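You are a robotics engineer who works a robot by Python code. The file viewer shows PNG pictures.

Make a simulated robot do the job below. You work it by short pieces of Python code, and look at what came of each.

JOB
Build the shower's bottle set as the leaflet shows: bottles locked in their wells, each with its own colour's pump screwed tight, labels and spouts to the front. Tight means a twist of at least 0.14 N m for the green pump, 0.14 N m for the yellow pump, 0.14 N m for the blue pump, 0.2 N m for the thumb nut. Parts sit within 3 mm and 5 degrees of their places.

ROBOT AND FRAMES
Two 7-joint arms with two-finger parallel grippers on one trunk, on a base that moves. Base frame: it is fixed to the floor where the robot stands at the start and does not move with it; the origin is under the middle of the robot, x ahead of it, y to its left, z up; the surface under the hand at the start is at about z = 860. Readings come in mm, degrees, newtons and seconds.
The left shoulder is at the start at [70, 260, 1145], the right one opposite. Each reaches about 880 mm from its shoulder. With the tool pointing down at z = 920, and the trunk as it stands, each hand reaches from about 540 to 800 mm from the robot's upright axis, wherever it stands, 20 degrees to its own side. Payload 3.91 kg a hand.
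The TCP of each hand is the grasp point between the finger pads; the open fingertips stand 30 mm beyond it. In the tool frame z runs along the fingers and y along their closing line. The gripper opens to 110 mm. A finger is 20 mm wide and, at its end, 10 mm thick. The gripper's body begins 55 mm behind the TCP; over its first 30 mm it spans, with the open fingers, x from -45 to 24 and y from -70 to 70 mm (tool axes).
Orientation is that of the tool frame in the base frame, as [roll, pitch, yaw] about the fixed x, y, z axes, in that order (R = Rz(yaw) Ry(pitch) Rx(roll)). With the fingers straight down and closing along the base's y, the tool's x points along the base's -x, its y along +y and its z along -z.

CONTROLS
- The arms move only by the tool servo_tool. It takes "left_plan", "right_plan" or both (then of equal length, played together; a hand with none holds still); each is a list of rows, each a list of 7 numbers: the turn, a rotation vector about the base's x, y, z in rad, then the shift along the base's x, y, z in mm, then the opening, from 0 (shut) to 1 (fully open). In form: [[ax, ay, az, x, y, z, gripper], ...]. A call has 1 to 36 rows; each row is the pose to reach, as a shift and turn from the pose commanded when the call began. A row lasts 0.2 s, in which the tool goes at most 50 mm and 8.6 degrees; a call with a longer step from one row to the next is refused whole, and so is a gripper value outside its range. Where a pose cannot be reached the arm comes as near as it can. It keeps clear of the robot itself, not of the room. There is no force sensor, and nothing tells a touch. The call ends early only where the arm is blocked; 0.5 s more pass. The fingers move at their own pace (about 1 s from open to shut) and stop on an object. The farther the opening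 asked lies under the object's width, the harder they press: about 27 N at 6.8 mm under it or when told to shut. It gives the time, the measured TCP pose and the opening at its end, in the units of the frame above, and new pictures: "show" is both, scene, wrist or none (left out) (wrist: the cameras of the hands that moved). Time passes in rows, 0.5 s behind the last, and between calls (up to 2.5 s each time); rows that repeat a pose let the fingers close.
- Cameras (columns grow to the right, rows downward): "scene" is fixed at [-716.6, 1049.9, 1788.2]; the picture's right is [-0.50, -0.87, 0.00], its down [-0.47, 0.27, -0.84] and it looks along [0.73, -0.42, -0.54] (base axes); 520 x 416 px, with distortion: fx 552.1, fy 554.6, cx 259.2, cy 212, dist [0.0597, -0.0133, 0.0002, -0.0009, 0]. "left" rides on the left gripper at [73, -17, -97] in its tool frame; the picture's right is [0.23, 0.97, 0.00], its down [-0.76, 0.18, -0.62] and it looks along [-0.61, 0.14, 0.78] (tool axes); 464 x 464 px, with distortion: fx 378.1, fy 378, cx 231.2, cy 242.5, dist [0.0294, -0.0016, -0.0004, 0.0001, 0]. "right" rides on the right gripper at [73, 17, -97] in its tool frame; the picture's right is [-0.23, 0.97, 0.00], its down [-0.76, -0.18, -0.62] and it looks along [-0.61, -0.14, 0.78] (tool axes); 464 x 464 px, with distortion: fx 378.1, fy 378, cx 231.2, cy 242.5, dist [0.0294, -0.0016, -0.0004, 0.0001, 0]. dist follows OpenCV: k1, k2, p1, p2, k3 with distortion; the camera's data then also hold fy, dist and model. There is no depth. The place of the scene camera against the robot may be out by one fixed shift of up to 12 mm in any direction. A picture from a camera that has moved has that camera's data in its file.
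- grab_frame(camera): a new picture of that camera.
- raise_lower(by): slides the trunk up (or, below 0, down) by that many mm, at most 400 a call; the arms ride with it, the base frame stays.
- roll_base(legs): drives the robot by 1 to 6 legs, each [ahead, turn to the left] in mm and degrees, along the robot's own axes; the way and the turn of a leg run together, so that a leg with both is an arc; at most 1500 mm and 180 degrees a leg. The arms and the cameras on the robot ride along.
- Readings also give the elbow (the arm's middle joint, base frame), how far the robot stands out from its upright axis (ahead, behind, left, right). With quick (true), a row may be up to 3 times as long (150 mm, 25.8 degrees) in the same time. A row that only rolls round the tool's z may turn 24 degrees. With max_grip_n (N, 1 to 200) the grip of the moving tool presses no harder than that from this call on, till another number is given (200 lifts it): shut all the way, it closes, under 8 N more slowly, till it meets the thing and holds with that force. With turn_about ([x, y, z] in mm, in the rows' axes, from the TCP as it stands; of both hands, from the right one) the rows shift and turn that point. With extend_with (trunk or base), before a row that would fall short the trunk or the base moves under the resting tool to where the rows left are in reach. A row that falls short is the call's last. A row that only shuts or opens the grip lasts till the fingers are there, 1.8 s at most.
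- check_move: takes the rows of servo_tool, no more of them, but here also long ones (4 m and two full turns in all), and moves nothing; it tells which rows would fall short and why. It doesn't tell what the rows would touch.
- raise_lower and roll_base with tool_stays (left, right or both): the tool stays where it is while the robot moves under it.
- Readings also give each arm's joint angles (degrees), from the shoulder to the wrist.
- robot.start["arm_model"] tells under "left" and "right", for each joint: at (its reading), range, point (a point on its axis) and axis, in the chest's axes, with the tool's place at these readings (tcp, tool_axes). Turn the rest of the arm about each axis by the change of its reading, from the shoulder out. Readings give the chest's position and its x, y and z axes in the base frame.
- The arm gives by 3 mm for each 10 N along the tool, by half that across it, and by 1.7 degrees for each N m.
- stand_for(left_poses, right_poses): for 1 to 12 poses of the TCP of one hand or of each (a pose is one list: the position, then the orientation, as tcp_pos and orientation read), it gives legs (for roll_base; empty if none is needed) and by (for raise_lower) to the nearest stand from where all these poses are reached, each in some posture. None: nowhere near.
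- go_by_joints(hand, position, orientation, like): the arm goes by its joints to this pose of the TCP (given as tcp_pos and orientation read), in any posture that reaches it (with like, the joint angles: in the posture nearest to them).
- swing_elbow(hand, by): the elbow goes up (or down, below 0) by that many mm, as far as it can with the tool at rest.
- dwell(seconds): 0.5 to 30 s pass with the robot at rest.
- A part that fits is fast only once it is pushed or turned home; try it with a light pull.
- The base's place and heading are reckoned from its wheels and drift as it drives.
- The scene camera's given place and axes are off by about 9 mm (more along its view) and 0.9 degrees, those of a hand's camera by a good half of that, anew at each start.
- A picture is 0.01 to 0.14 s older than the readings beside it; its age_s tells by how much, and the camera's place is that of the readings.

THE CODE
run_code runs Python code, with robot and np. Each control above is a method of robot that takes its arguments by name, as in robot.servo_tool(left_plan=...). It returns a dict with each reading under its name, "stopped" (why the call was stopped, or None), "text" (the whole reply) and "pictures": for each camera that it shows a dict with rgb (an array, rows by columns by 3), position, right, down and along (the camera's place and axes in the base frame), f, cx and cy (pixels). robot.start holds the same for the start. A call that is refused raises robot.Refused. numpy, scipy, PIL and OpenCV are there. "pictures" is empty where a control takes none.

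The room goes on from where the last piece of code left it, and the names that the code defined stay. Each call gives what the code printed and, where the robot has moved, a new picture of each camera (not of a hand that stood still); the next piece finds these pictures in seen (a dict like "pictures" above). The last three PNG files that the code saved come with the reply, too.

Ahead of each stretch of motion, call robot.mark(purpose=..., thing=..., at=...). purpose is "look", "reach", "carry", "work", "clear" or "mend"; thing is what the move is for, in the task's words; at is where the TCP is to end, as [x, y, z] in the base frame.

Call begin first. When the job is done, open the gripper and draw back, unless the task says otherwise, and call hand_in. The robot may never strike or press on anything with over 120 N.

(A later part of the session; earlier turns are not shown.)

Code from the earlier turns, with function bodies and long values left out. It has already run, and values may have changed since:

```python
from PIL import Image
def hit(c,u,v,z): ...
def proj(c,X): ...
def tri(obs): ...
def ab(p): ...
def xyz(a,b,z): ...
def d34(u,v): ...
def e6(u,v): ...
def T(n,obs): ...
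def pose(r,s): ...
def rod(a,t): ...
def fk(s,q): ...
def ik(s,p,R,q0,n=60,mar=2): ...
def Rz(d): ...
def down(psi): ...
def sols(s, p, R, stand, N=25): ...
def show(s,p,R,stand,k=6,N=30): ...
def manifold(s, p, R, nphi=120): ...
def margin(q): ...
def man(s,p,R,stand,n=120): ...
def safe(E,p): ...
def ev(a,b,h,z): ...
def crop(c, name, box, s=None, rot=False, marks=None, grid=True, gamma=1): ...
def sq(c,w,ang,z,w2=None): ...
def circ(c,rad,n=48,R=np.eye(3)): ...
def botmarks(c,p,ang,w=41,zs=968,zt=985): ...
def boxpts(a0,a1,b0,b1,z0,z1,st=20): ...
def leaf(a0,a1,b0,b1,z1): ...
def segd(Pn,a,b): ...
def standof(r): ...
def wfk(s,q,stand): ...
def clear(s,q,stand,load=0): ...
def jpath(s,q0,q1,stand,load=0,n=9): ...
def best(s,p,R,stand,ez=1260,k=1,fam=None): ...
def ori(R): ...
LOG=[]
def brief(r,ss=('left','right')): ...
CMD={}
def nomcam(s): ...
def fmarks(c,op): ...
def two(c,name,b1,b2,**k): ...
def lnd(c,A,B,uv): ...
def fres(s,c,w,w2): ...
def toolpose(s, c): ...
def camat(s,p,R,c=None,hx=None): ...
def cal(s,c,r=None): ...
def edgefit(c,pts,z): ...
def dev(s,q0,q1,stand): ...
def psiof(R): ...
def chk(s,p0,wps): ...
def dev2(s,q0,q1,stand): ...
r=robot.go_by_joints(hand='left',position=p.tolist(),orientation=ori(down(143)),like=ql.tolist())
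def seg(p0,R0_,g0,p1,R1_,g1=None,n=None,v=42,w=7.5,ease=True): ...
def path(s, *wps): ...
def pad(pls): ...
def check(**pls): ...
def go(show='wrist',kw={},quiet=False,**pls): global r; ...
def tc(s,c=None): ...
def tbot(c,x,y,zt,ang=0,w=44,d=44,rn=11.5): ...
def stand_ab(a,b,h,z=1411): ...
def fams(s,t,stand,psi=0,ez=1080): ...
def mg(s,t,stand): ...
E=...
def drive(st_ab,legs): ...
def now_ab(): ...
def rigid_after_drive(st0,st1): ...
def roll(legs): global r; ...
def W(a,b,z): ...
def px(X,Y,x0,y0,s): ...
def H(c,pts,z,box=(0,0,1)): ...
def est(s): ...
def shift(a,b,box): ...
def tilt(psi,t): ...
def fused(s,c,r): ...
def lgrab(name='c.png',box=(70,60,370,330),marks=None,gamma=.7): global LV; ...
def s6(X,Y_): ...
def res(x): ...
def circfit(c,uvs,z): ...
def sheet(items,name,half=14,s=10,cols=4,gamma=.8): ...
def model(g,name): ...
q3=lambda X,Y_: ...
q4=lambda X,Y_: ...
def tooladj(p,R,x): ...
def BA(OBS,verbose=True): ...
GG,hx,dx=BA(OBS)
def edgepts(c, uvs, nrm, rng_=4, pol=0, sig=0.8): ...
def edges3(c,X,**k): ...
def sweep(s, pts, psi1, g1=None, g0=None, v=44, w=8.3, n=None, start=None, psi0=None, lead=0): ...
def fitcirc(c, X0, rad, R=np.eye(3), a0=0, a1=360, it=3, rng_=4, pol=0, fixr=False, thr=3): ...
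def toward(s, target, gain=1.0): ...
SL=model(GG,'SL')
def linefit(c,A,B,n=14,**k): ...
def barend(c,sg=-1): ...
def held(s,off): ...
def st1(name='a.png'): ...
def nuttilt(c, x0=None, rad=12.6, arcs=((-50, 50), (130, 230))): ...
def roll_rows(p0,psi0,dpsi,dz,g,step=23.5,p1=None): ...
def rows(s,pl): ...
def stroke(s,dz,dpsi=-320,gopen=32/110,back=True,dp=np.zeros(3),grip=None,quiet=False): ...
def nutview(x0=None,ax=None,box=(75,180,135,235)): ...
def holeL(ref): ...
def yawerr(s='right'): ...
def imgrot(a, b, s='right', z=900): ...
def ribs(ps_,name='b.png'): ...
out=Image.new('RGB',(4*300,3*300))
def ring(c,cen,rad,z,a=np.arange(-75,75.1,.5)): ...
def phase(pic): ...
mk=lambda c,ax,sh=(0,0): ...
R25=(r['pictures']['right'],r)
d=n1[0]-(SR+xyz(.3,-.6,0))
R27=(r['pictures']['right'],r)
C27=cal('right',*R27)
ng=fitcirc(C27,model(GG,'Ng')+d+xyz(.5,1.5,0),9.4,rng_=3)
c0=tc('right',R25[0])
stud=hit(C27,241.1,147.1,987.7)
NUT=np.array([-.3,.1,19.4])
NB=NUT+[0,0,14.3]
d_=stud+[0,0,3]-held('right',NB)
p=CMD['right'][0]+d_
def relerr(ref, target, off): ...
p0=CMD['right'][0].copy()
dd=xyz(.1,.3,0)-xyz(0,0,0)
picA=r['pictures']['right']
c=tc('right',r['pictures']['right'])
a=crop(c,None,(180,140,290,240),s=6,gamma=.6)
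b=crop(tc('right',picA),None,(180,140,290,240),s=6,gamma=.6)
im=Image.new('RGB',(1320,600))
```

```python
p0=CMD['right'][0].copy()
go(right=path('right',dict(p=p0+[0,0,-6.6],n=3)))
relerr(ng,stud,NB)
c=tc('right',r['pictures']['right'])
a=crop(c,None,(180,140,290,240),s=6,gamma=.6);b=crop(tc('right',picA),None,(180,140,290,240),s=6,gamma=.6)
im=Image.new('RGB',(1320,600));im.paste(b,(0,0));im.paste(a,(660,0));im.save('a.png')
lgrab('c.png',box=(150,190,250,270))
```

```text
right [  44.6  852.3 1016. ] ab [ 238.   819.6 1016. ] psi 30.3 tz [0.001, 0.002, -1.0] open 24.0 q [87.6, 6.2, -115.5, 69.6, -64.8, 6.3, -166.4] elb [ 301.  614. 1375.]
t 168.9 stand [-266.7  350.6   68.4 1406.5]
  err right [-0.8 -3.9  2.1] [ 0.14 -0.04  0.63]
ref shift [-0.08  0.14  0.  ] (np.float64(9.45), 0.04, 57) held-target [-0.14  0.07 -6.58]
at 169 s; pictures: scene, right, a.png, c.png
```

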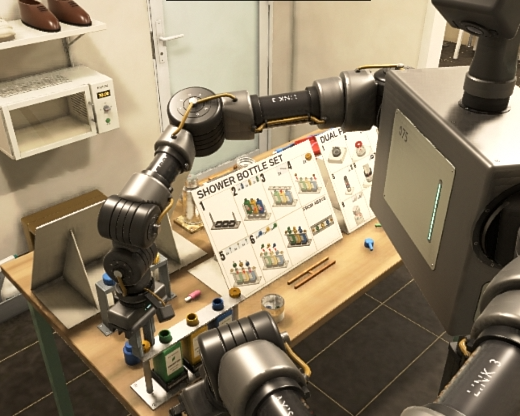

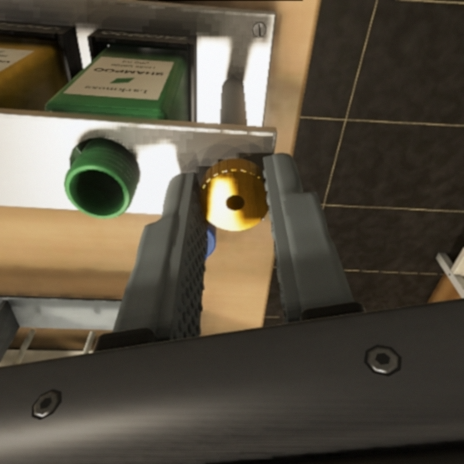

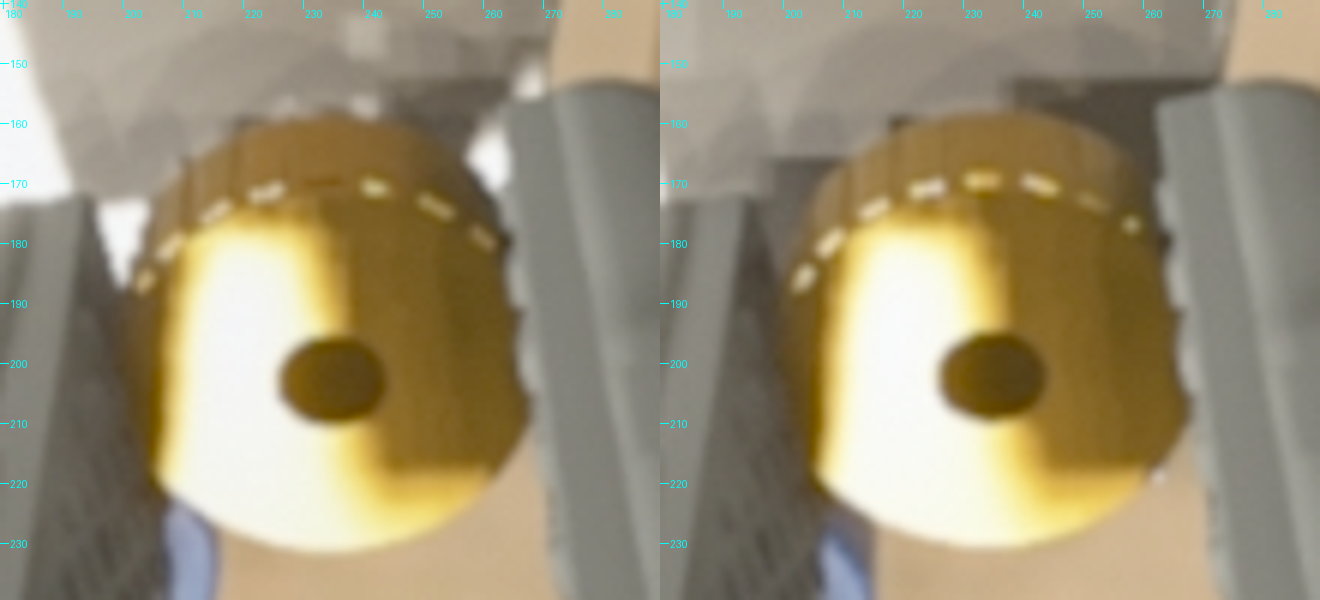

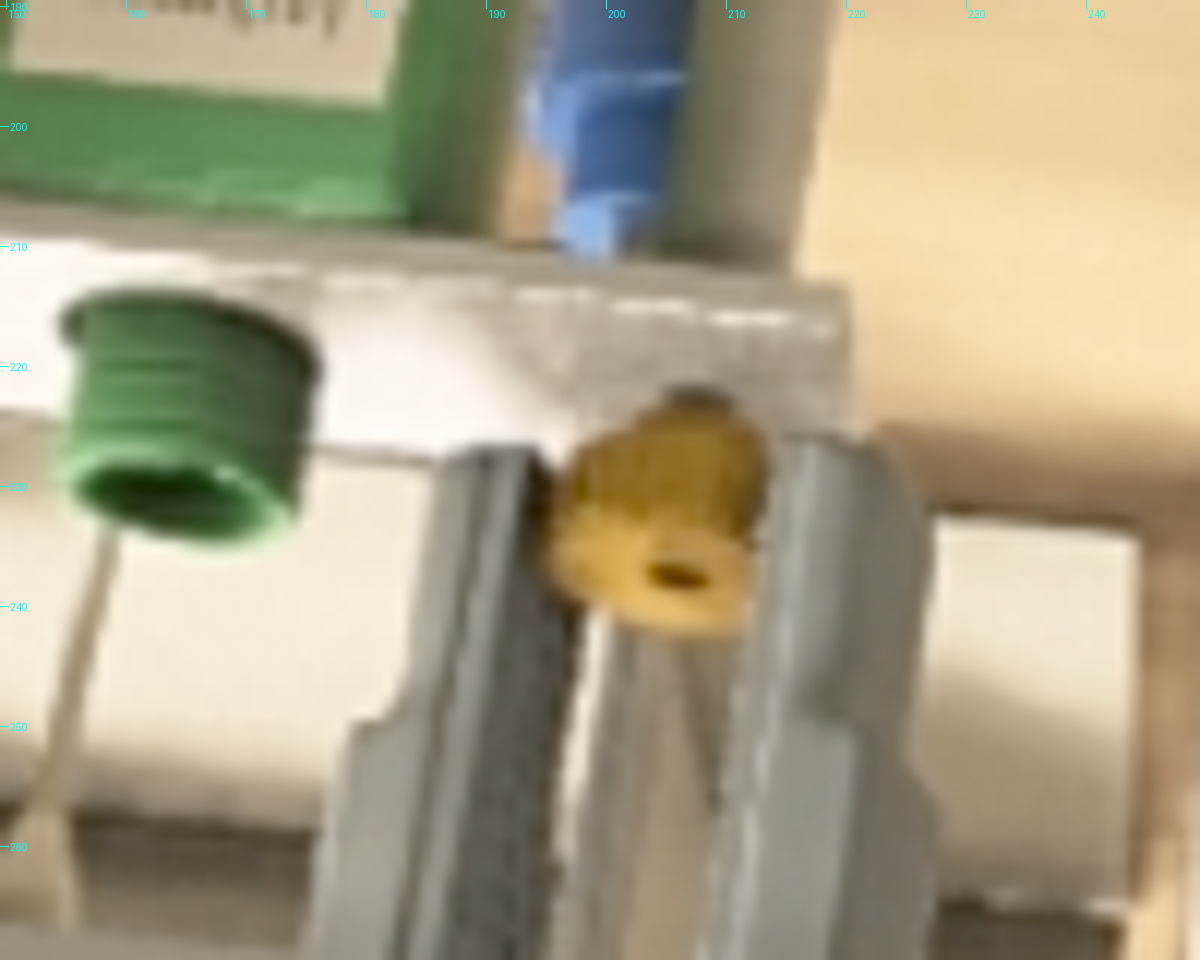

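```python
for s_,pic,rr,cm in LOG[-5:]:
    print(rr['time_s'],'cmd',cm[0].round(1),'read',rr['right_tcp_pos'],'cam',toolpose('right',pic)[0].round(1),'fk',wfk('right',rr['right_joint angles'],standof(rr))[0].round(1))
# history of the first nut
for s_,pic,rr,cm in LOG[-45:-5]:
    if s_=='right': print(rr['time_s'],'cmd',cm[0].round(1),round(psiof(cm[1])),'fused-cmd',(fused('right',pic,rr)[0]-cm[0]).round(1),rr['right_opening'])
C=cal('right',r['pictures']['right'],r);print(fitcirc(C,ng[0],ng[1],rng_=5))
c=tc('right',r['pictures']['right']);print(fitcirc(c,hit(c,234,202,19.4),3.2,rng_=2),fitcirc(tc('right',picA),hit(c,234,202,19.4),3.2,rng_=2))
```

```text
161.1 cmd [ 223.5  273.3 1055. ] read [219.6, 275.9, 1057.4] cam [ 219.9  274.5 1056.1] fk [ 220.3  275.4 1057.1]
166.0 cmd [  44.2  852.7 1060. ] read [42.0, 849.8, 1059.2] cam [  41.6  848.  1058.2] fk [  42.8  849.2 1059.6]
167.0 cmd [  45.4  855.8 1025.5] read [44.6, 853.6, 1024.6] cam [  44.   853.5 1024.1] fk [  44.   853.  1024.9]
167.9 cmd [  45.4  856.2 1020.5] read [44.5, 853.0, 1019.3] cam [  44.1  852.9 1019.6] fk [  44.1  853.8 1020.3]
168.9 cmd [  45.4  856.2 1013.9] read [44.6, 852.3, 1016.0] cam [  42.1  853.8 1013.1] fk [  43.3  854.3 1016. ]
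42.5 cmd [  71.6  740.  1020. ] -76 fused-cmd [-4.6 -1.5 -1.4] 45.4
43.9 cmd [ 75.1 739.4 980. ] -76 fused-cmd [-1.9 -1.7  2. ] 45.4
45.2 cmd [ 72.9 739.5 964. ] -76 fused-cmd [-2.  -2.2  1.6] 45.4
49.2 cmd [ 166.4  771.9 1070. ] -175 fused-cmd [-1.6  0.3  0.1] 70.6
51.7 cmd [166.5 769.4 961. ] -175 fused-cmd [-1.4 -1.1 -2.4] 45.5
55.4 cmd [  87.7  672.4 1012. ] 104 fused-cmd [-2.1 -0.7 -0.7] 45.5
56.7 cmd [ 88.3 672.5 975. ] 104 fused-cmd [-1.1 -0.9 -0.4] 45.5
57.5 cmd [ 88.3 672.5 962.5] 104 fused-cmd [-1.7 -1.1  1.8] 45.5
61.2 cmd [203.3 337.3 950. ] 103 fused-cmd [-1.3  0.1  2. ] 65.6
62.4 cmd [197.6 344.2 896. ] 104 fused-cmd [-1.4  1.   0.2] 54.8
63.9 cmd [197.6 344.2 926. ] 104 fused-cmd [-1.3  1.4  0.7] 39.2
67.3 cmd [  71.4  741.5 1030. ] 104 fused-cmd [-1.9  0.7 -0.2] 39.2
68.4 cmd [  71.6  740.3 1011. ] 104 fused-cmd [-0.7  0.3 -1.1] 39.2
69.2 cmd [ 71.5 740.8 999.3] 104 fused-cmd [-0.  -0.3  1.4] 39.2
74.0 cmd [140.7 267.2 935. ] -135 fused-cmd [-0.2 -0.3  1.2] 45.9
75.2 cmd [142.7 261.9 892.5] -135 fused-cmd [-1.2  0.3 -0.6] 45.9
80.4 cmd [  98.7  626.  1056. ] 15 fused-cmd [-0.6  1.8  1.2] 23.5
81.6 cmd [  99.7  624.2 1021.3] 15 fused-cmd [0.2 0.2 0.2] 23.5
82.8 cmd [  98.9  625.1 1013.3] 15 fused-cmd [-1.2 -0.3  3.9] 23.5
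83.7 cmd [ 101.2  625.7 1015.5] 15 fused-cmd [-1.4 -0.4 -0.3] 23.5
84.2 cmd [ 101.2  625.7 1015.5] 15 fused-cmd [-1.3 -0.2 -0.3] 28.6
88.3 cmd [ 100.9  625.6 1012.3] 67 fused-cmd [-2.1 -0.1  1. ] 23.8
92.0 cmd [ 100.9  625.6 1012.3] 23 fused-cmd [-1.3  1.1  0.4] 31.9
99.7 cmd [ 101.   625.2 1011. ] 23 fused-cmd [-2.4 -1.   0.6] 32.0
107.6 cmd [ 101.4  625.5 1010.2] 23 fused-cmd [-1.6 -0.2 -0.1] 32.0
115.1 cmd [ 101.4  625.5 1009.4] 23 fused-cmd [-1.1 -0.5 -0.6] 32.0
122.1 cmd [ 101.4  625.5 1008.5] 23 fused-cmd [-1.5  1.1  0.3] 31.4
129.4 cmd [ 101.4  625.5 1007.6] 23 fused-cmd [-2.   0.2 -0.9] 32.0
137.1 cmd [ 101.4  625.5 1006.7] 23 fused-cmd [-1.6 -0.4  0.2] 31.8
139.1 cmd [ 101.4  625.5 1007.7] -7 fused-cmd [-0.7 -0.9 -0.7] 23.8
139.8 cmd [ 101.4  625.5 1007.7] -7 fused-cmd [-2.4 -0.4 -0.6] 31.9
143.7 cmd [ 101.7  625.6 1007.7] 65 fused-cmd [-1.8  1.5  0.5] 24.4
144.6 cmd [ 101.7  625.6 1007.7] 58 fused-cmd [-1.8  1.3  0.7] 24.1
145.2 cmd [ 101.7  625.6 1014.7] 58 fused-cmd [-1.5  1.4 -5.7] 23.7
146.9 cmd [ 108.5  596.4 1059.7] 84 fused-cmd [-3.2  1.3  1.6] 42.2
154.5 cmd [ 332.3 -269.2  942. ] -122 fused-cmd [-1.   1.1  2.3] 42.2
156.2 cmd [ 335.  -274.8  893.5] -122 fused-cmd [-0.8  1.4  0.2] 35.0
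(array([ 56.5 , 806.38, 991.2 ]), np.float64(9.45), 0.04, 57)
(array([-0.02,  0.2 , 19.4 ]), np.float64(3.12), 0.03, 60) (array([-0.31,  0.16, 19.4 ]), np.float64(3.13), 0.03, 60)
at 169 s; pictures: none, as the robot has not moved
```

```python
robot.mark(purpose='work',thing='screw the second thumb nut tight',at=list(np.array(r['right_tcp_pos'])+[0,0,-4]))
Lref=LV
p=CMD['right'][0].copy();ps=psiof(CMD['right'][1]);print(ps)
pr=roll_rows(p,ps,-320,-.9,0);p2=p+[0,0,-.9]
pr+=[(p2,down(ps-320),32/110)]+roll_rows(p2,ps-320,320,0,32/110)
go(right=pr)
def nv2():
    c=tc('right',r['pictures']['right']);a=crop(c,None,(180,140,290,240),s=6,gamma=.6)
    C=cal('right',r['pictures']['right'],r);o=fitcirc(C,ng[0],ng[1],rng_=5);print('neck',o)
    lgrab(None);b=crop(LV,None,(180,210,230,260),s=12,gamma=.7)
    im=Image.new('RGB',(1260,600));im.paste(a,(0,0));im.paste(b,(660,0));im.save('a.png')
    print('hole in tool',fitcirc(c,hit(c,234,202,19.4),3.2,rng_=3))
nv2()
```

```text
29.667066668807625
right [  44.4  852.6 1015. ] ab [ 237.9  819.9 1015. ] psi 30.4 tz [-0.002, 0.003, -1.0] open 31.8 q [93.9, 2.4, -131.8, 73.3, -50.3, 14.6, -157.3] elb [ 284.  626. 1412.]
t 175.5 stand [-266.3  350.1   68.4 1409.9]
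  err right [-1.  -3.6  2. ] [0.17 0.1  0.73]
neck (array([ 57.23, 805.67, 991.2 ]), np.float64(9.47), 0.07, 56)
hole in tool (array([-0.4 ,  0.03, 19.4 ]), np.float64(3.14), 0.04, 55)
at 176 s; pictures: scene, right, a.png
```

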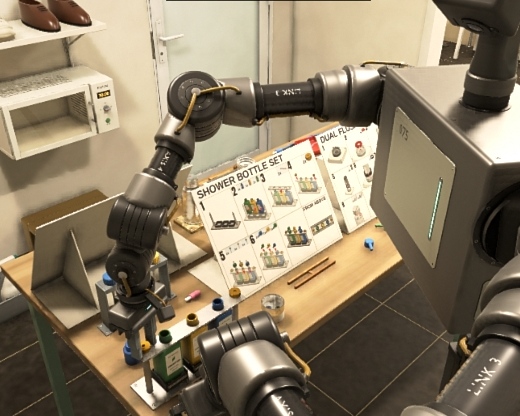

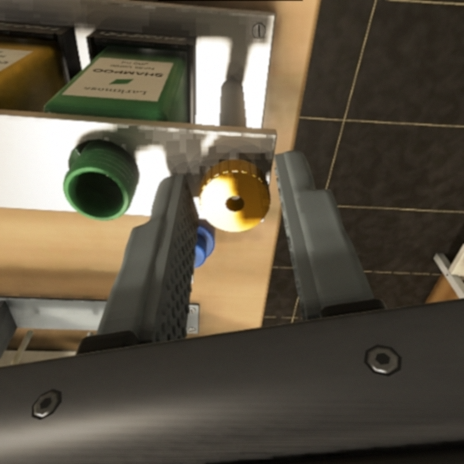

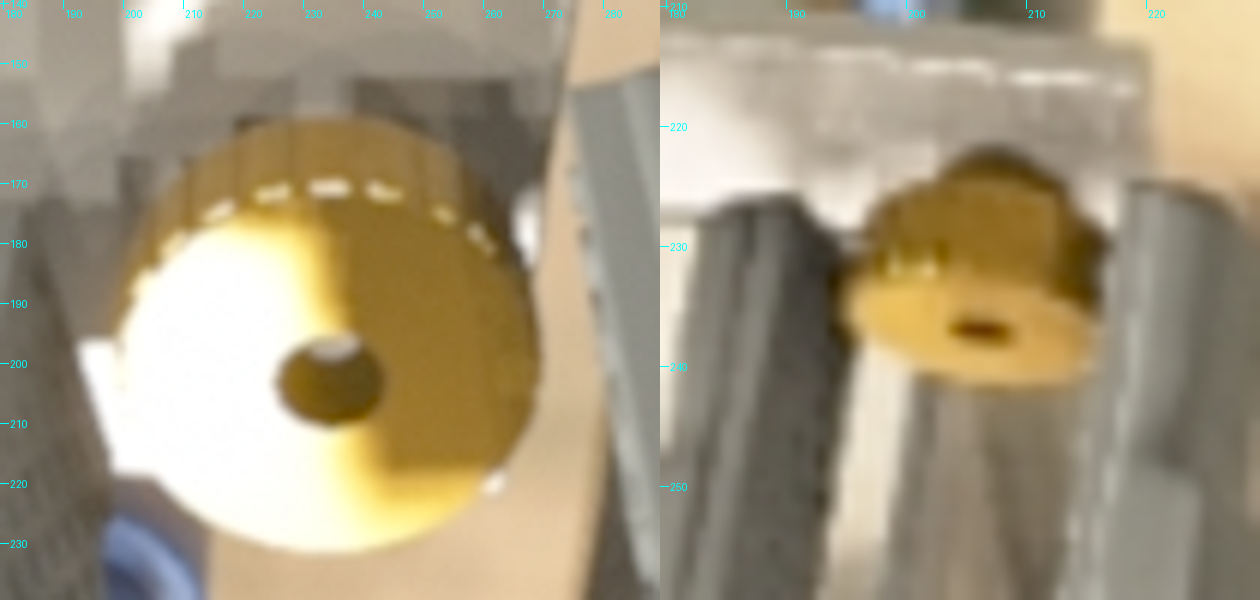

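```python
E=[(rr['time_s'],pic) for s_,pic,rr,cm in LOG if s_=='right' and 91<rr['time_s']<138]+[(r['time_s'],r['pictures']['right'])]
out=Image.new('RGB',(1200,600))
for i,(t,pic) in enumerate(E):
    out.paste(crop(pic,None,(219,186,249,216),s=10,gamma=.6),(300*(i%4),300*(i//4)));print(t)
out.save('a.png')
```

```text
Traceback (most recent call last):
  File "code107", line 1, in <module>
    E=[(rr['time_s'],pic) for s_,pic,rr,cm in LOG if s_=='right' and 91<rr['time_s']<138]+[(r['time_s'],r['pictures']['right'])]
                              ^^^^^^^^^^^^
ValueError: not enough values to unpack (expected 4, got 3)
at 176 s; pictures: none, as the robot has not moved
```

```python
E=[(L[2]['time_s'],L[1]) for L in LOG if len(L)==4 and L[0]=='right' and 91<L[2]['time_s']<138]+[(r['time_s'],r['pictures']['right'])]
out=Image.new('RGB',(1200,600))
for i,(t,pic) in enumerate(E):
    out.paste(crop(pic,None,(219,186,249,216),s=10,gamma=.6),(300*(i%4),300*(i//4)));print(t)
out.save('a.png')
```

```text
92.0
99.7
107.6
115.1
122.1
129.4
137.1
175.5
at 176 s; pictures: a.png
```

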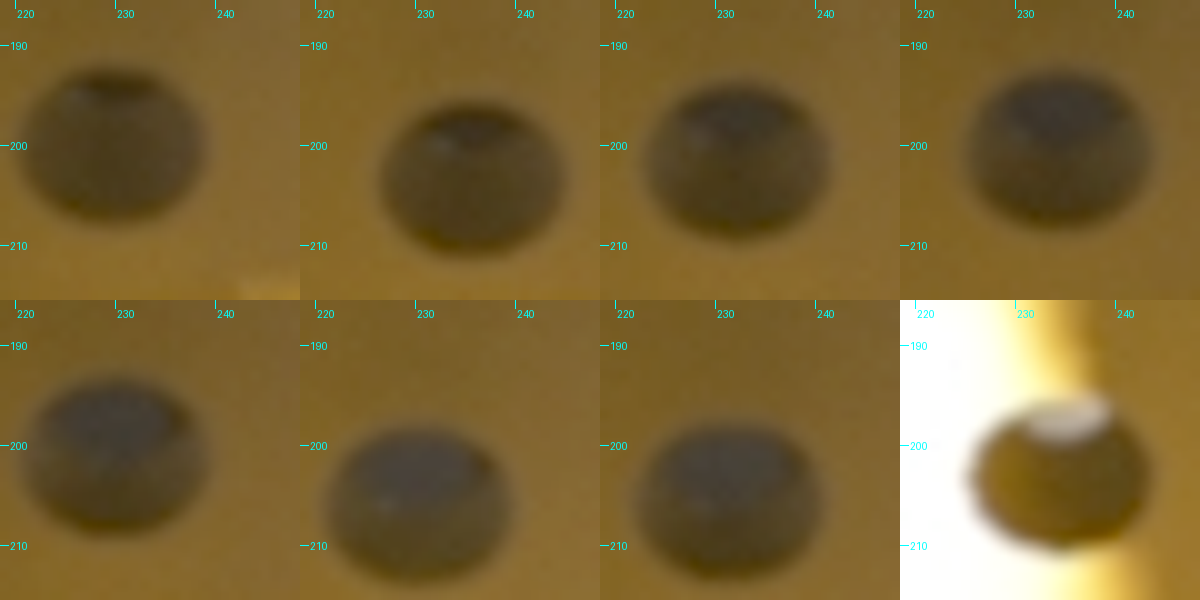

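```python
EE=[r['pictures']['right']]
for k in range(3):
    stroke('right',-.9)
    c=tc('right',r['pictures']['right']);o=fitcirc(c,hit(c,234,202,19.4),3.2,rng_=3,a0=90,a1=270,fixr=True);print('hole',o);EE.append(r['pictures']['right'])
    if r['stopped'] or np.abs(o[0][:2]).max()>2: break
out=Image.new('RGB',(1200,300))
for i,pic in enumerate(EE): out.paste(crop(pic,None,(219,186,249,216),s=10,gamma=.9),(300*(i%4),0))
out.save('b.png');nv2()
```

```text
right [  41.9  853.8 1014.2] ab [ 235.8  821.7 1014.2] psi 30.4 tz [-0.003, 0.005, -1.0] open 31.8 q [96.3, 1.2, -135.6, 74.8, -46.6, 16.7, -154.3] elb [ 279.  628. 1419.]
t 182.8 stand [-266.8  349.9   68.4 1400.8]
  err right [-3.5 -2.4  2.1] [0.26 0.15 0.73]
hole (array([-1.52, -0.64, 19.4 ]), 3.2, 0.03, 60)
right [  42.3  854.2 1013.5] ab [ 236.2  822.  1013.5] psi 30.3 tz [-0.003, 0.005, -1.0] open 31.9 q [93.8, 2.5, -131.1, 72.9, -50.9, 14.6, -157.6] elb [ 288.  622. 1409.]
t 190.1 stand [-266.7  349.4   68.4 1405.4]
  err right [-3.1 -2.   2.3] [0.26 0.15 0.63]
hole (array([-0.11, -1.21, 19.4 ]), 3.2, 0.03, 60)
right [  44.1  855.8 1010.9] ab [ 238.4  823.1 1010.9] psi 30.5 tz [-0.0, 0.004, -1.0] open 31.9 q [95.9, 1.3, -135.4, 74.1, -46.7, 16.8, -155.0] elb [ 282.  631. 1419.]
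t 197.6 stand [-266.3  349.5   68.4 1401.1]
  err right [-1.3 -0.4  0.6] [0.22 0.01 0.83]
hole (array([ 0.61, -1.46, 19.4 ]), 3.2, 0.03, 60)
neck (array([ 56.82, 806.54, 991.2 ]), np.float64(9.45), 0.05, 56)
hole in tool (array([ 0.63, -1.41, 19.4 ]), np.float64(3.21), 0.05, 54)
at 198 s; pictures: scene, b.png, a.png
```

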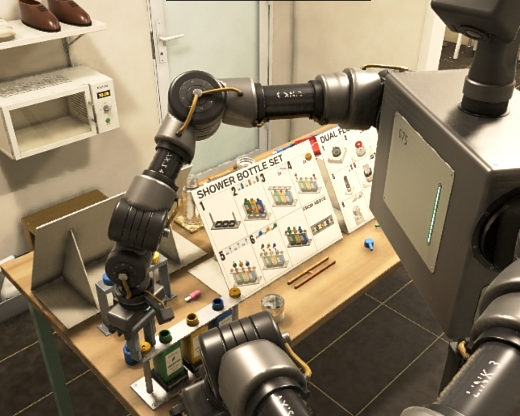

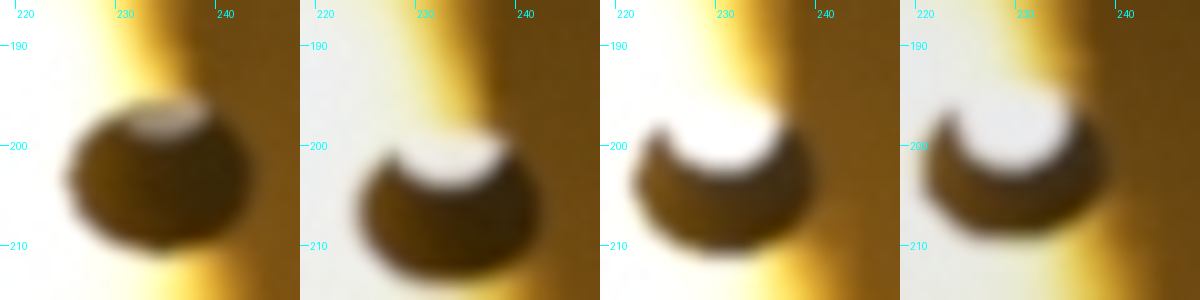

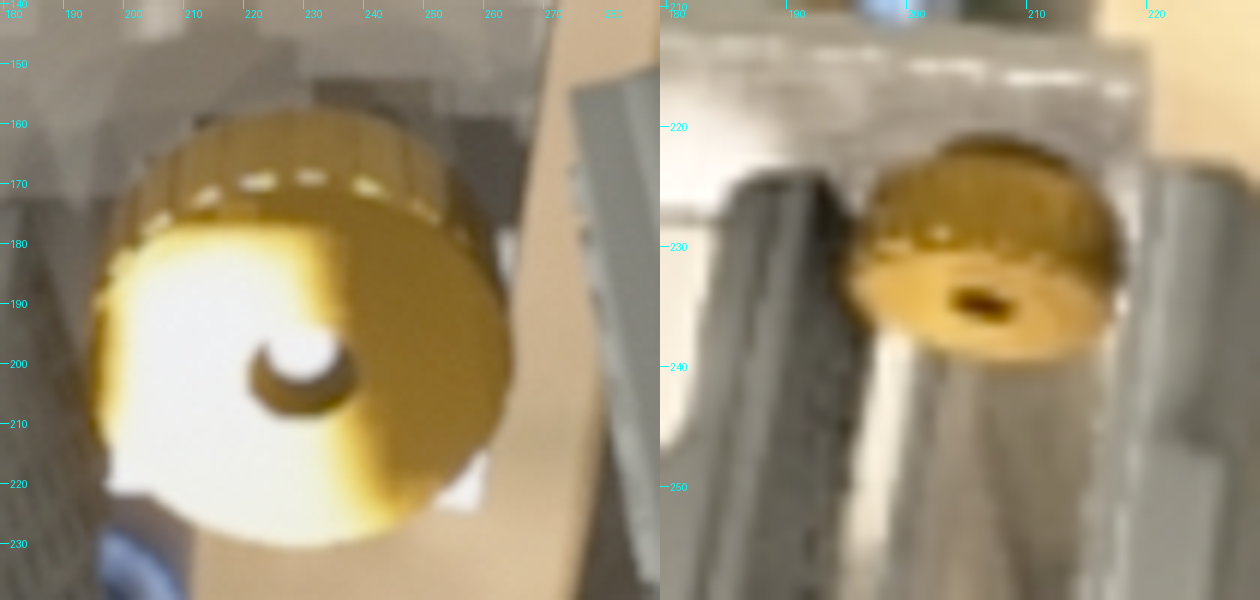

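```python
R_=CMD['right'][1];dp=R_@np.array([0.2,-.8,0])
stroke('right',-.3,dpsi=-200,back=False,dp=dp,grip=22)
P1=r['pictures']['right']
p=CMD['right'][0];ps=psiof(CMD['right'][1])
go(right=[(p,down(ps-7),0)])
P2=r['pictures']['right']
print(phase(P1));print(phase(P2));ribs([P1,P2]);lgrab('c.png',box=(150,190,250,270))
```

```text
right [  44.1  854.7 1011.6] ab [ 238.1  822.  1011.6] psi -169.9 tz [-0.007, -0.003, -1.0] open 23.7 q [83.7, 7.2, -107.8, 66.6, -70.4, 1.9, 29.0] elb [ 306.  610. 1352.]
t 200.7 stand [-266.4  350.    68.4 1405. ]
  err right [-1.5 -0.7  1.6] [-0.17  0.38  0.43]
right [  44.   854.7 1011.6] ab [ 238.   822.1 1011.6] psi -176.8 tz [-0.002, -0.004, -1.0] open 23.7 q [83.1, 7.2, -106.3, 66.2, -71.5, 0.7, 35.3] elb [ 300.  607. 1350.]
t 201.3 stand [-266.1  350.    68.4 1405. ]
  err right [-1.6 -0.7  1.6] [-0.2   0.09  0.53]
(array([-0.07, -0.02, 20.  ]), [(23, 1448, np.float64(-3.6)), (24, 1485, np.float64(-4.8)), (24, 805, np.float64(-5.6))])
(array([-0.12, -0.02, 20.  ]), [(25, 2534, np.float64(-5.8)), (25, 2948, np.float64(-6.6)), (25, 1175, np.float64(-6.5))])
at 201 s; pictures: scene, right, b.png, c.png
```

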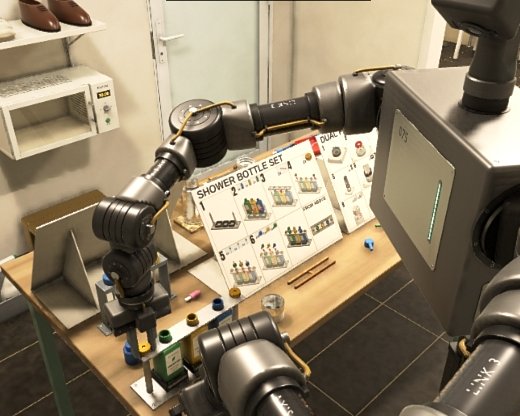

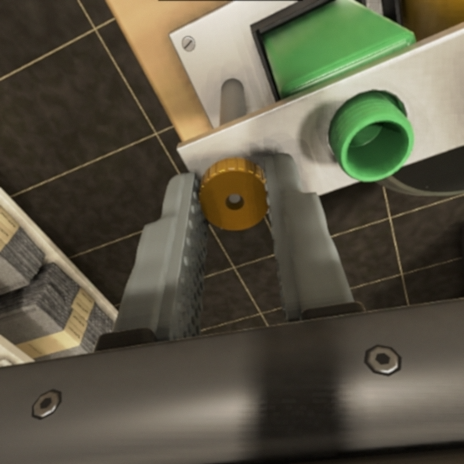

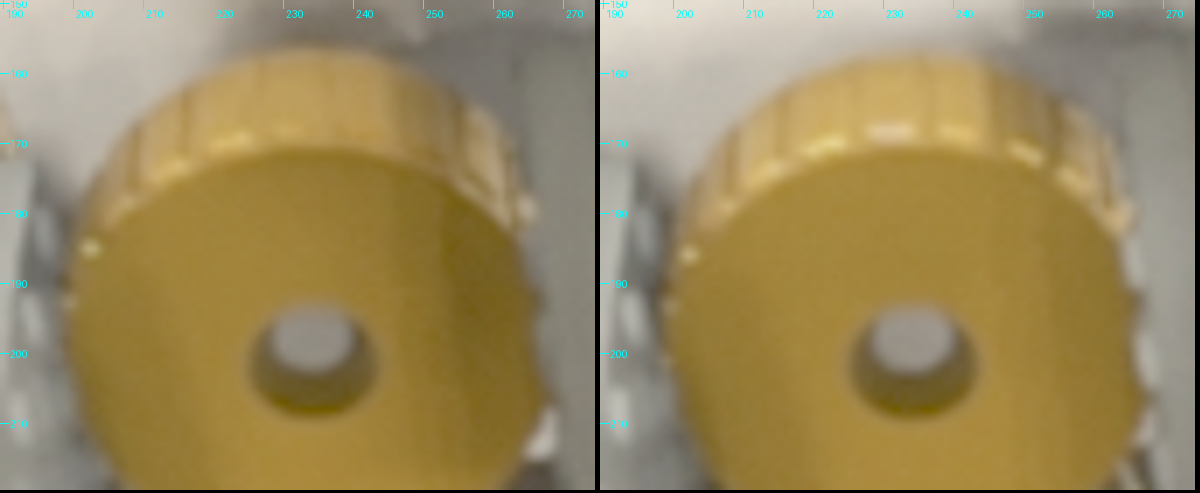

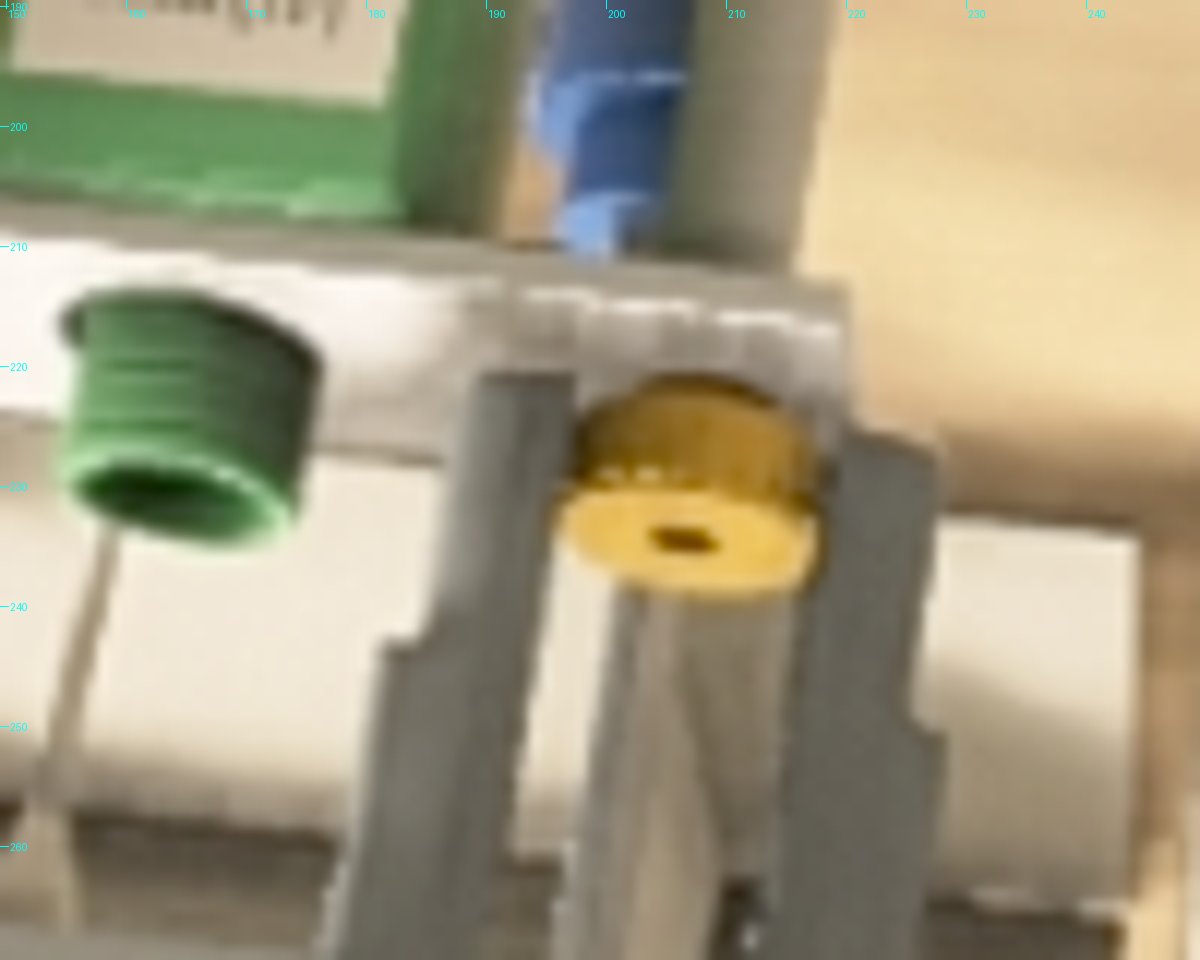

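```python
p=CMD['right'][0];ps=psiof(CMD['right'][1])
go(right=roll_rows(p,ps,-117,-.2,0))
P1=r['pictures']['right']
p=CMD['right'][0];ps=psiof(CMD['right'][1])
go(right=[(p,down(ps-7),0)])
P3=r['pictures']['right']
print(phase(P1));print(phase(P3));ribs([P2,P1,P3])
```

```text
right [  44.1  854.6 1011.1] ab [ 238.1  822.  1011.1] psi 66.2 tz [-0.003, 0.001, -1.0] open 24.0 q [81.0, 7.7, -101.2, 65.1, -74.9, -2.8, 150.1] elb [ 305.  605. 1340.]
t 202.7 stand [-263.9  348.7   68.4 1403.2]
  err right [-1.5 -0.8  1.3] [0.08 0.18 0.53]
right [  44.1  854.8 1011.1] ab [ 238.1  822.1 1011.1] psi 59.3 tz [-0.002, -0.001, -1.0] open 24.0 q [80.3, 7.8, -99.7, 64.6, -75.9, -3.9, 156.2] elb [ 304.  605. 1335.]
t 203.2 stand [-264.2  349.    68.4 1403.2]
  err right [-1.5 -0.6  1.3] [-0.03  0.14  0.63]
(array([-0.58, -0.1 , 20.  ]), [(26, 3101, np.float64(-3.4)), (26, 3845, np.float64(-3.4)), (26, 1516, np.float64(-3.2))])
(array([-0.39, -0.11, 20.  ]), [(26, 3429, np.float64(5.5)), (26, 2903, np.float64(5.5)), (25, 936, np.float64(5.0))])
at 203 s; pictures: scene, right, b.png
```

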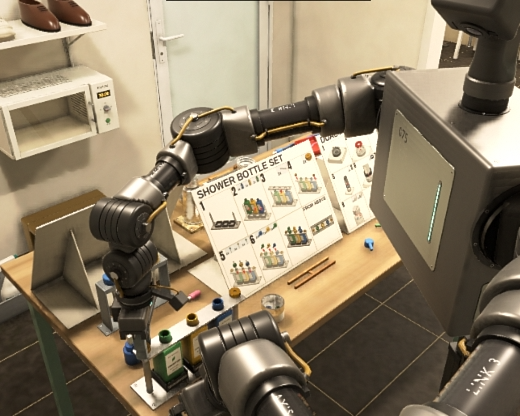

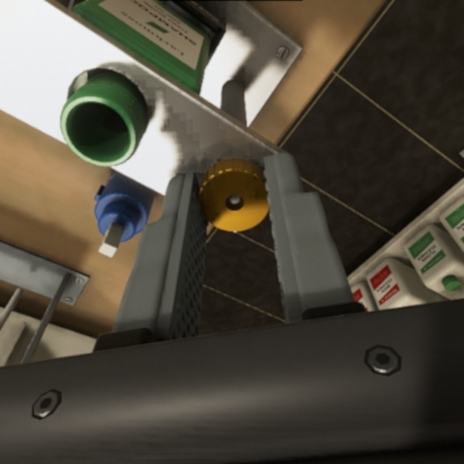

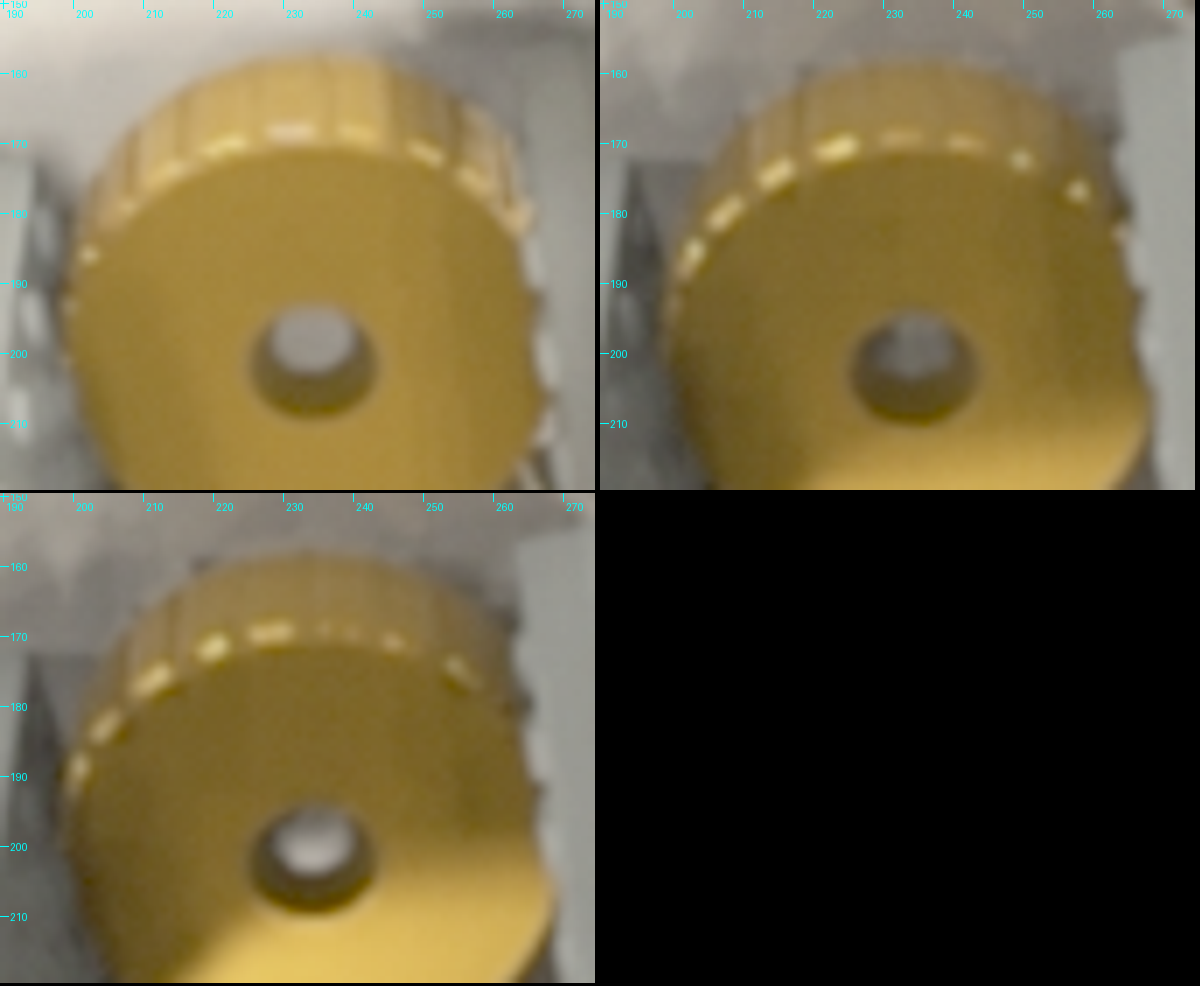

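```python
print(psiof(CMD['right'][1]))
CL=cal('left',LV,r)
crop(CL,'c.png',(90,200,220,320),marks=[proj(CL,xyz(468,b,1024)) for b in(651,706,762)]+[proj(CL,circ(ng[0],11.5))],gamma=.8)
```

```text
58.667066668807585
at 203 s; pictures: c.png
```

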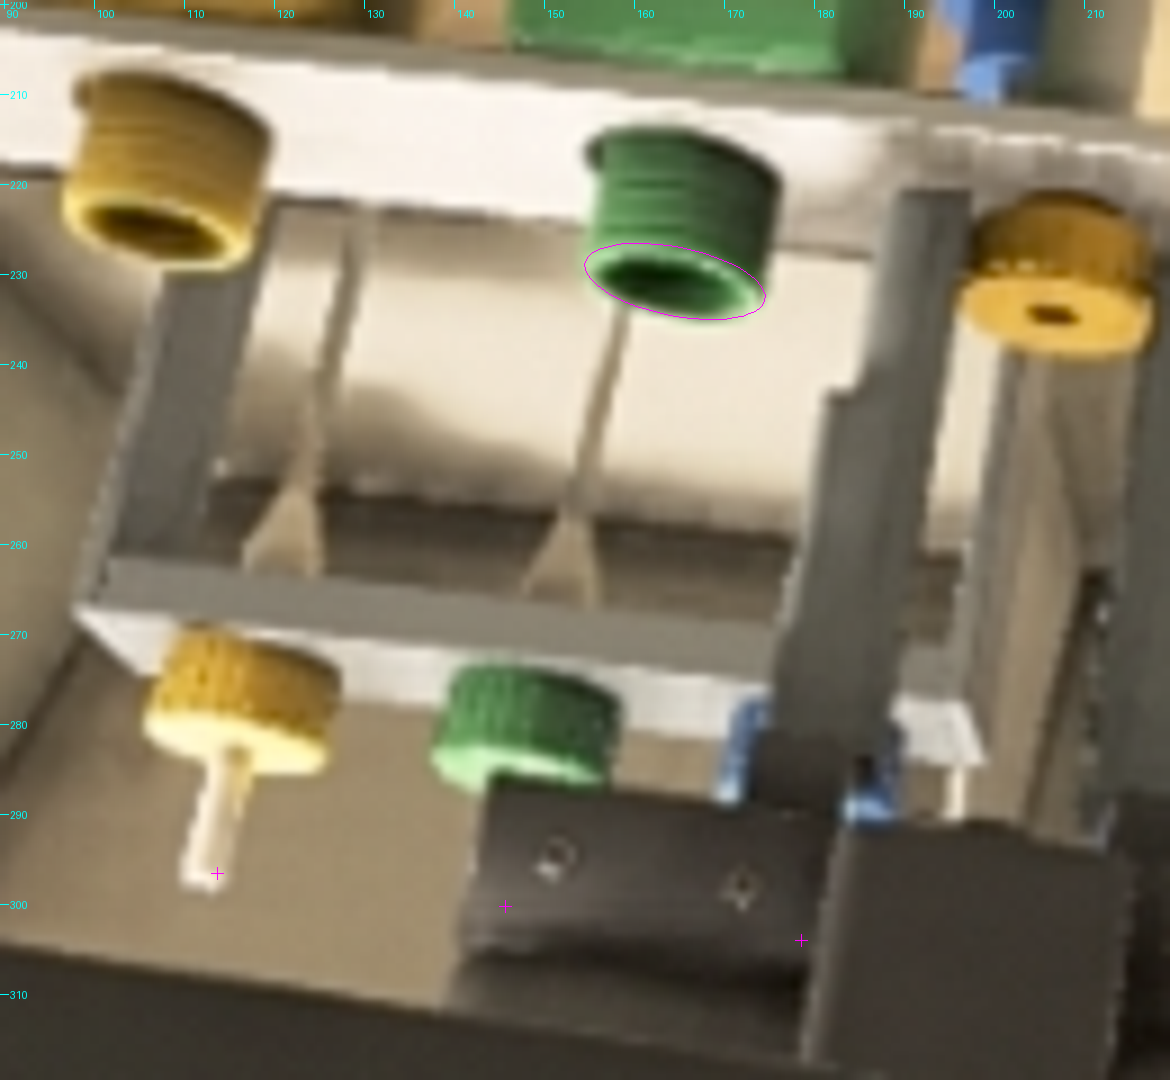

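```python
p=CMD['right'][0].copy();ps=psiof(CMD['right'][1])
tgt=xyz(468,705,1070)
pr=[(p,down(ps),44/110)]+sweep('right',[p+[0,0,35],xyz(270,808,1078),xyz(420,725,1085),tgt],283.2,g0=44/110,g1=48/110,lead=1,w=8.45)
print(len(pr));print(check(right=pr))
robot.mark(purpose='reach',thing='green pump',at=list(xyz(468,705,1015)))
go(right=pr)
lgrab('c.png',box=(90,200,220,340))
C=cal('right',r['pictures']['right'],r);crop(C,'a.png',(130,20,350,240),gamma=.8,marks=[proj(C,xyz(468,b,1024)) for b in(650,705,760)])
```

```text
30
every row is in reach
right [ 293.3  790.2 1069.9] ab [ 466.   702.3 1069.9] psi -76.7 tz [-0.001, -0.004, -1.0] open 46.9 q [95.9, 30.7, -124.2, 68.9, -62.3, 15.6, -84.5] elb [ 407.  491. 1431.]
t 209.9 stand [-265.3  348.9   68.4 1412.2]
  err right [-1.3 -3.  -0.1] [-0.22  0.05  0.1 ]
at 210 s; pictures: scene, right, c.png, a.png
```

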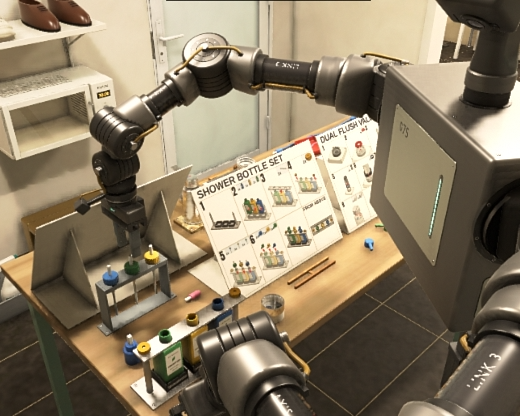

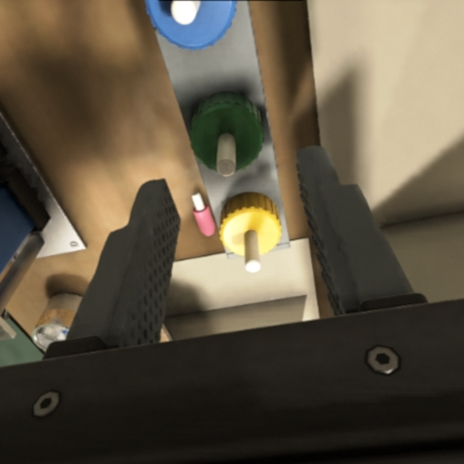

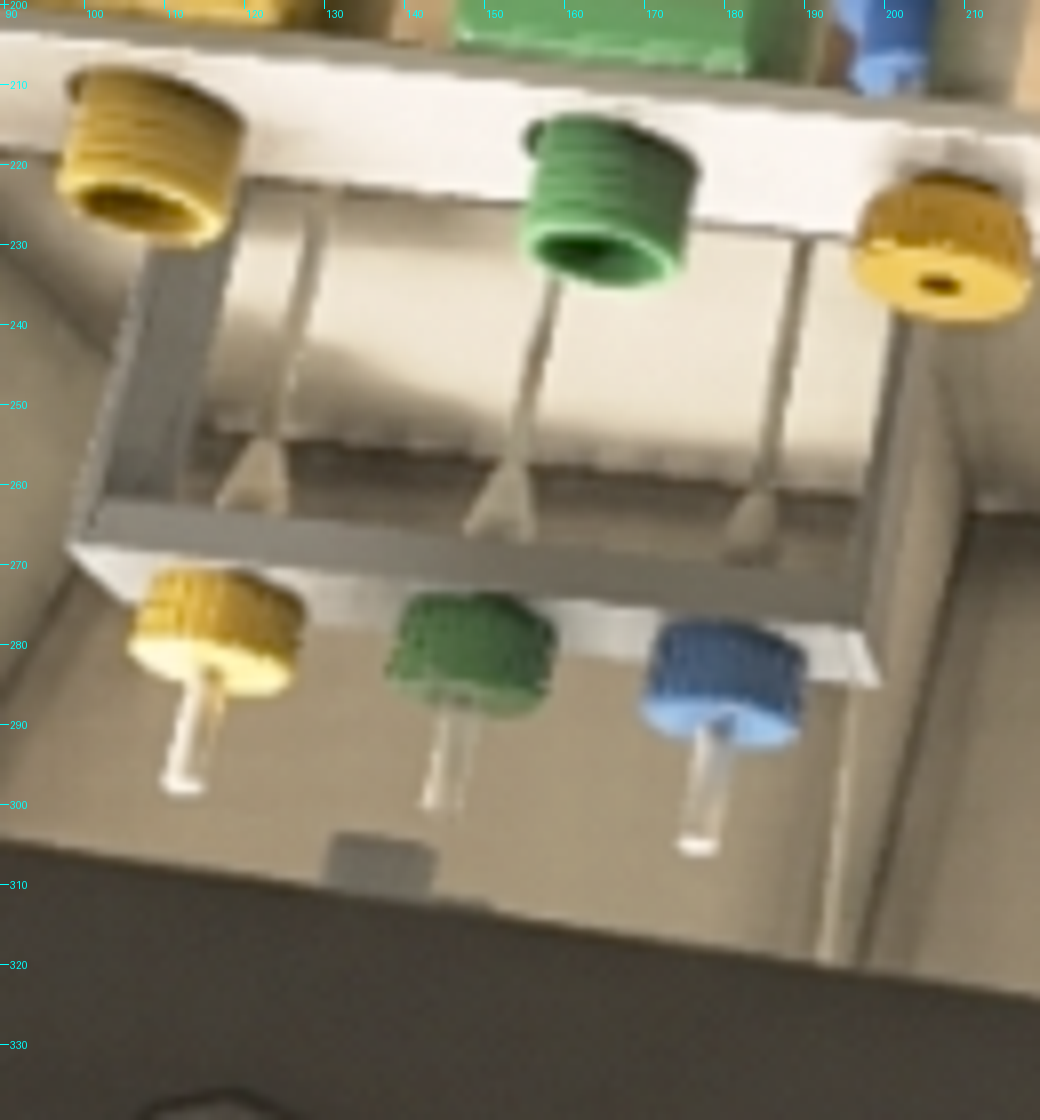

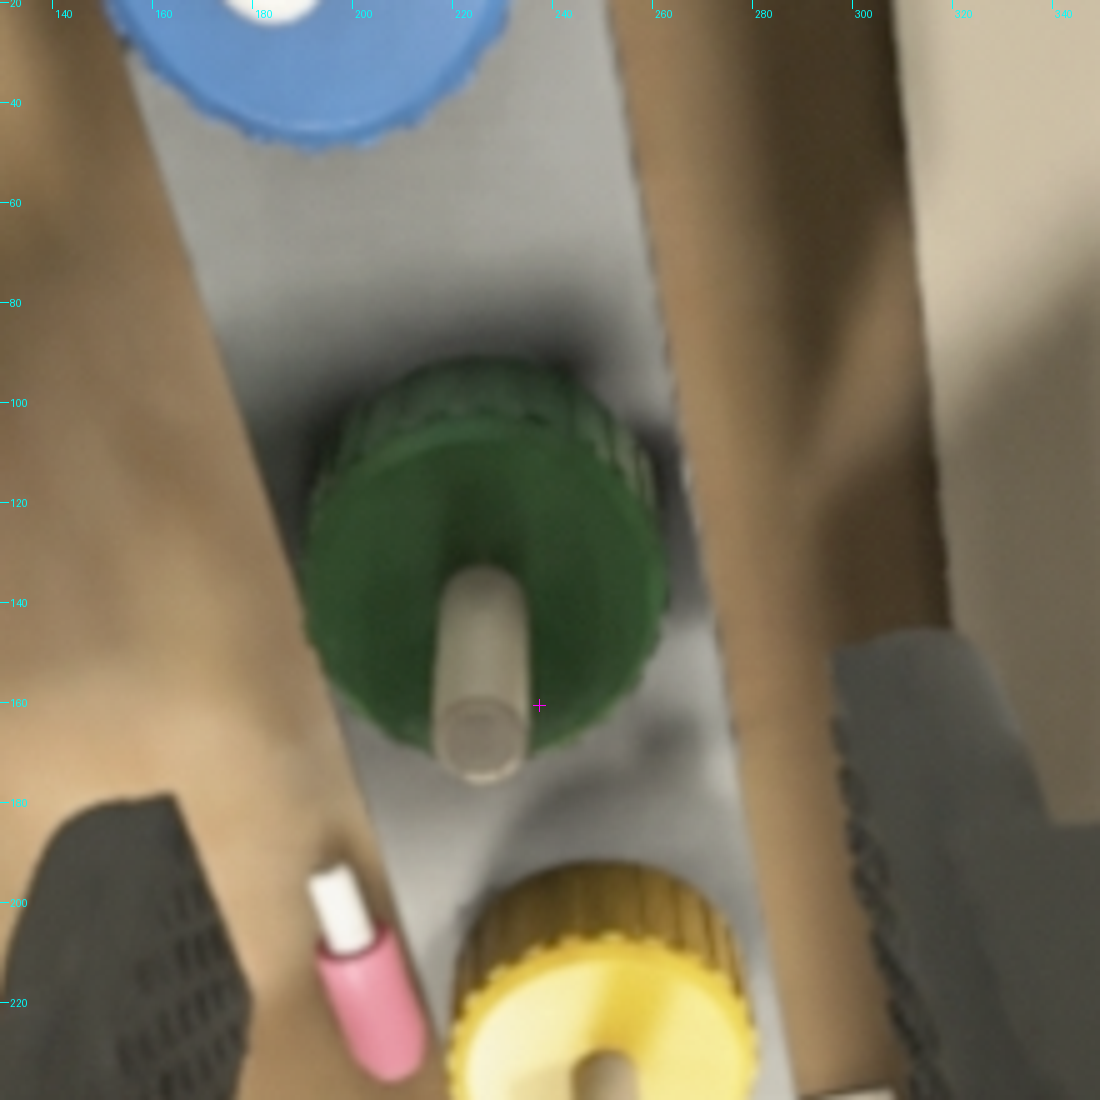

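```python
C=cal('right',r['pictures']['right'],r);CL=cal('left',LV,r);Crack=C
for nm,u,v in(('g',(225.7,167.3),(144.7,300.8)),('y',(253,266),(112.3,297.6)),('b',(184.5,12.5),(176.7,305.3))):
    X,e=tri([(C,*u),(CL,*v)]);print(nm,ab(X).round(1),e)
for nm,u,v in(('g',(226,140),(146.8,285.6)),('y',(250.5,234.5),(115.6,282.7))):
    X,e=tri([(C,*u),(CL,*v)]);print(nm,'base',ab(X).round(1),e)
for z in(998,1000,1002):
    print(z,[ (ab(o[0]).round(1),o[1:]) for o in(fitcirc(C,hit(C,226,138,z),16,rng_=4,a0=-160,a1=0),)])
crop(C,'a.png',(170,70,310,290),gamma=.7);crop(CL,'b.png',(100,260,200,310),gamma=.8)
```

```text
g [ 463.1  704.9 1025.9] [array([-0.1, -1.7]), array([-0.4,  0.1])]
y [ 463.6  650.3 1026.4] [array([-0. , -0.2]), array([-0.1,  0. ])]
b [ 463.3  758.9 1027.1] [array([-0.4, -3.5]), array([-0.5, -0. ])]
g base [462.8 703.9 999.5] [array([0. , 0.3]), array([ 0.1, -0. ])]
y base [ 463.4  649.7 1000.6] [array([-0. , -0.3]), array([-0.1,  0. ])]
998 [(array([462.8, 704.1, 998. ]), (np.float64(16.72), 0.25, 56))]
1000 [(array([ 463.1,  705. , 1000. ]), (np.float64(16.54), 0.22, 56))]
1002 [(array([ 463.3,  705.8, 1002. ]), (np.float64(16.3), 0.23, 56))]
at 210 s; pictures: a.png, b.png
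```

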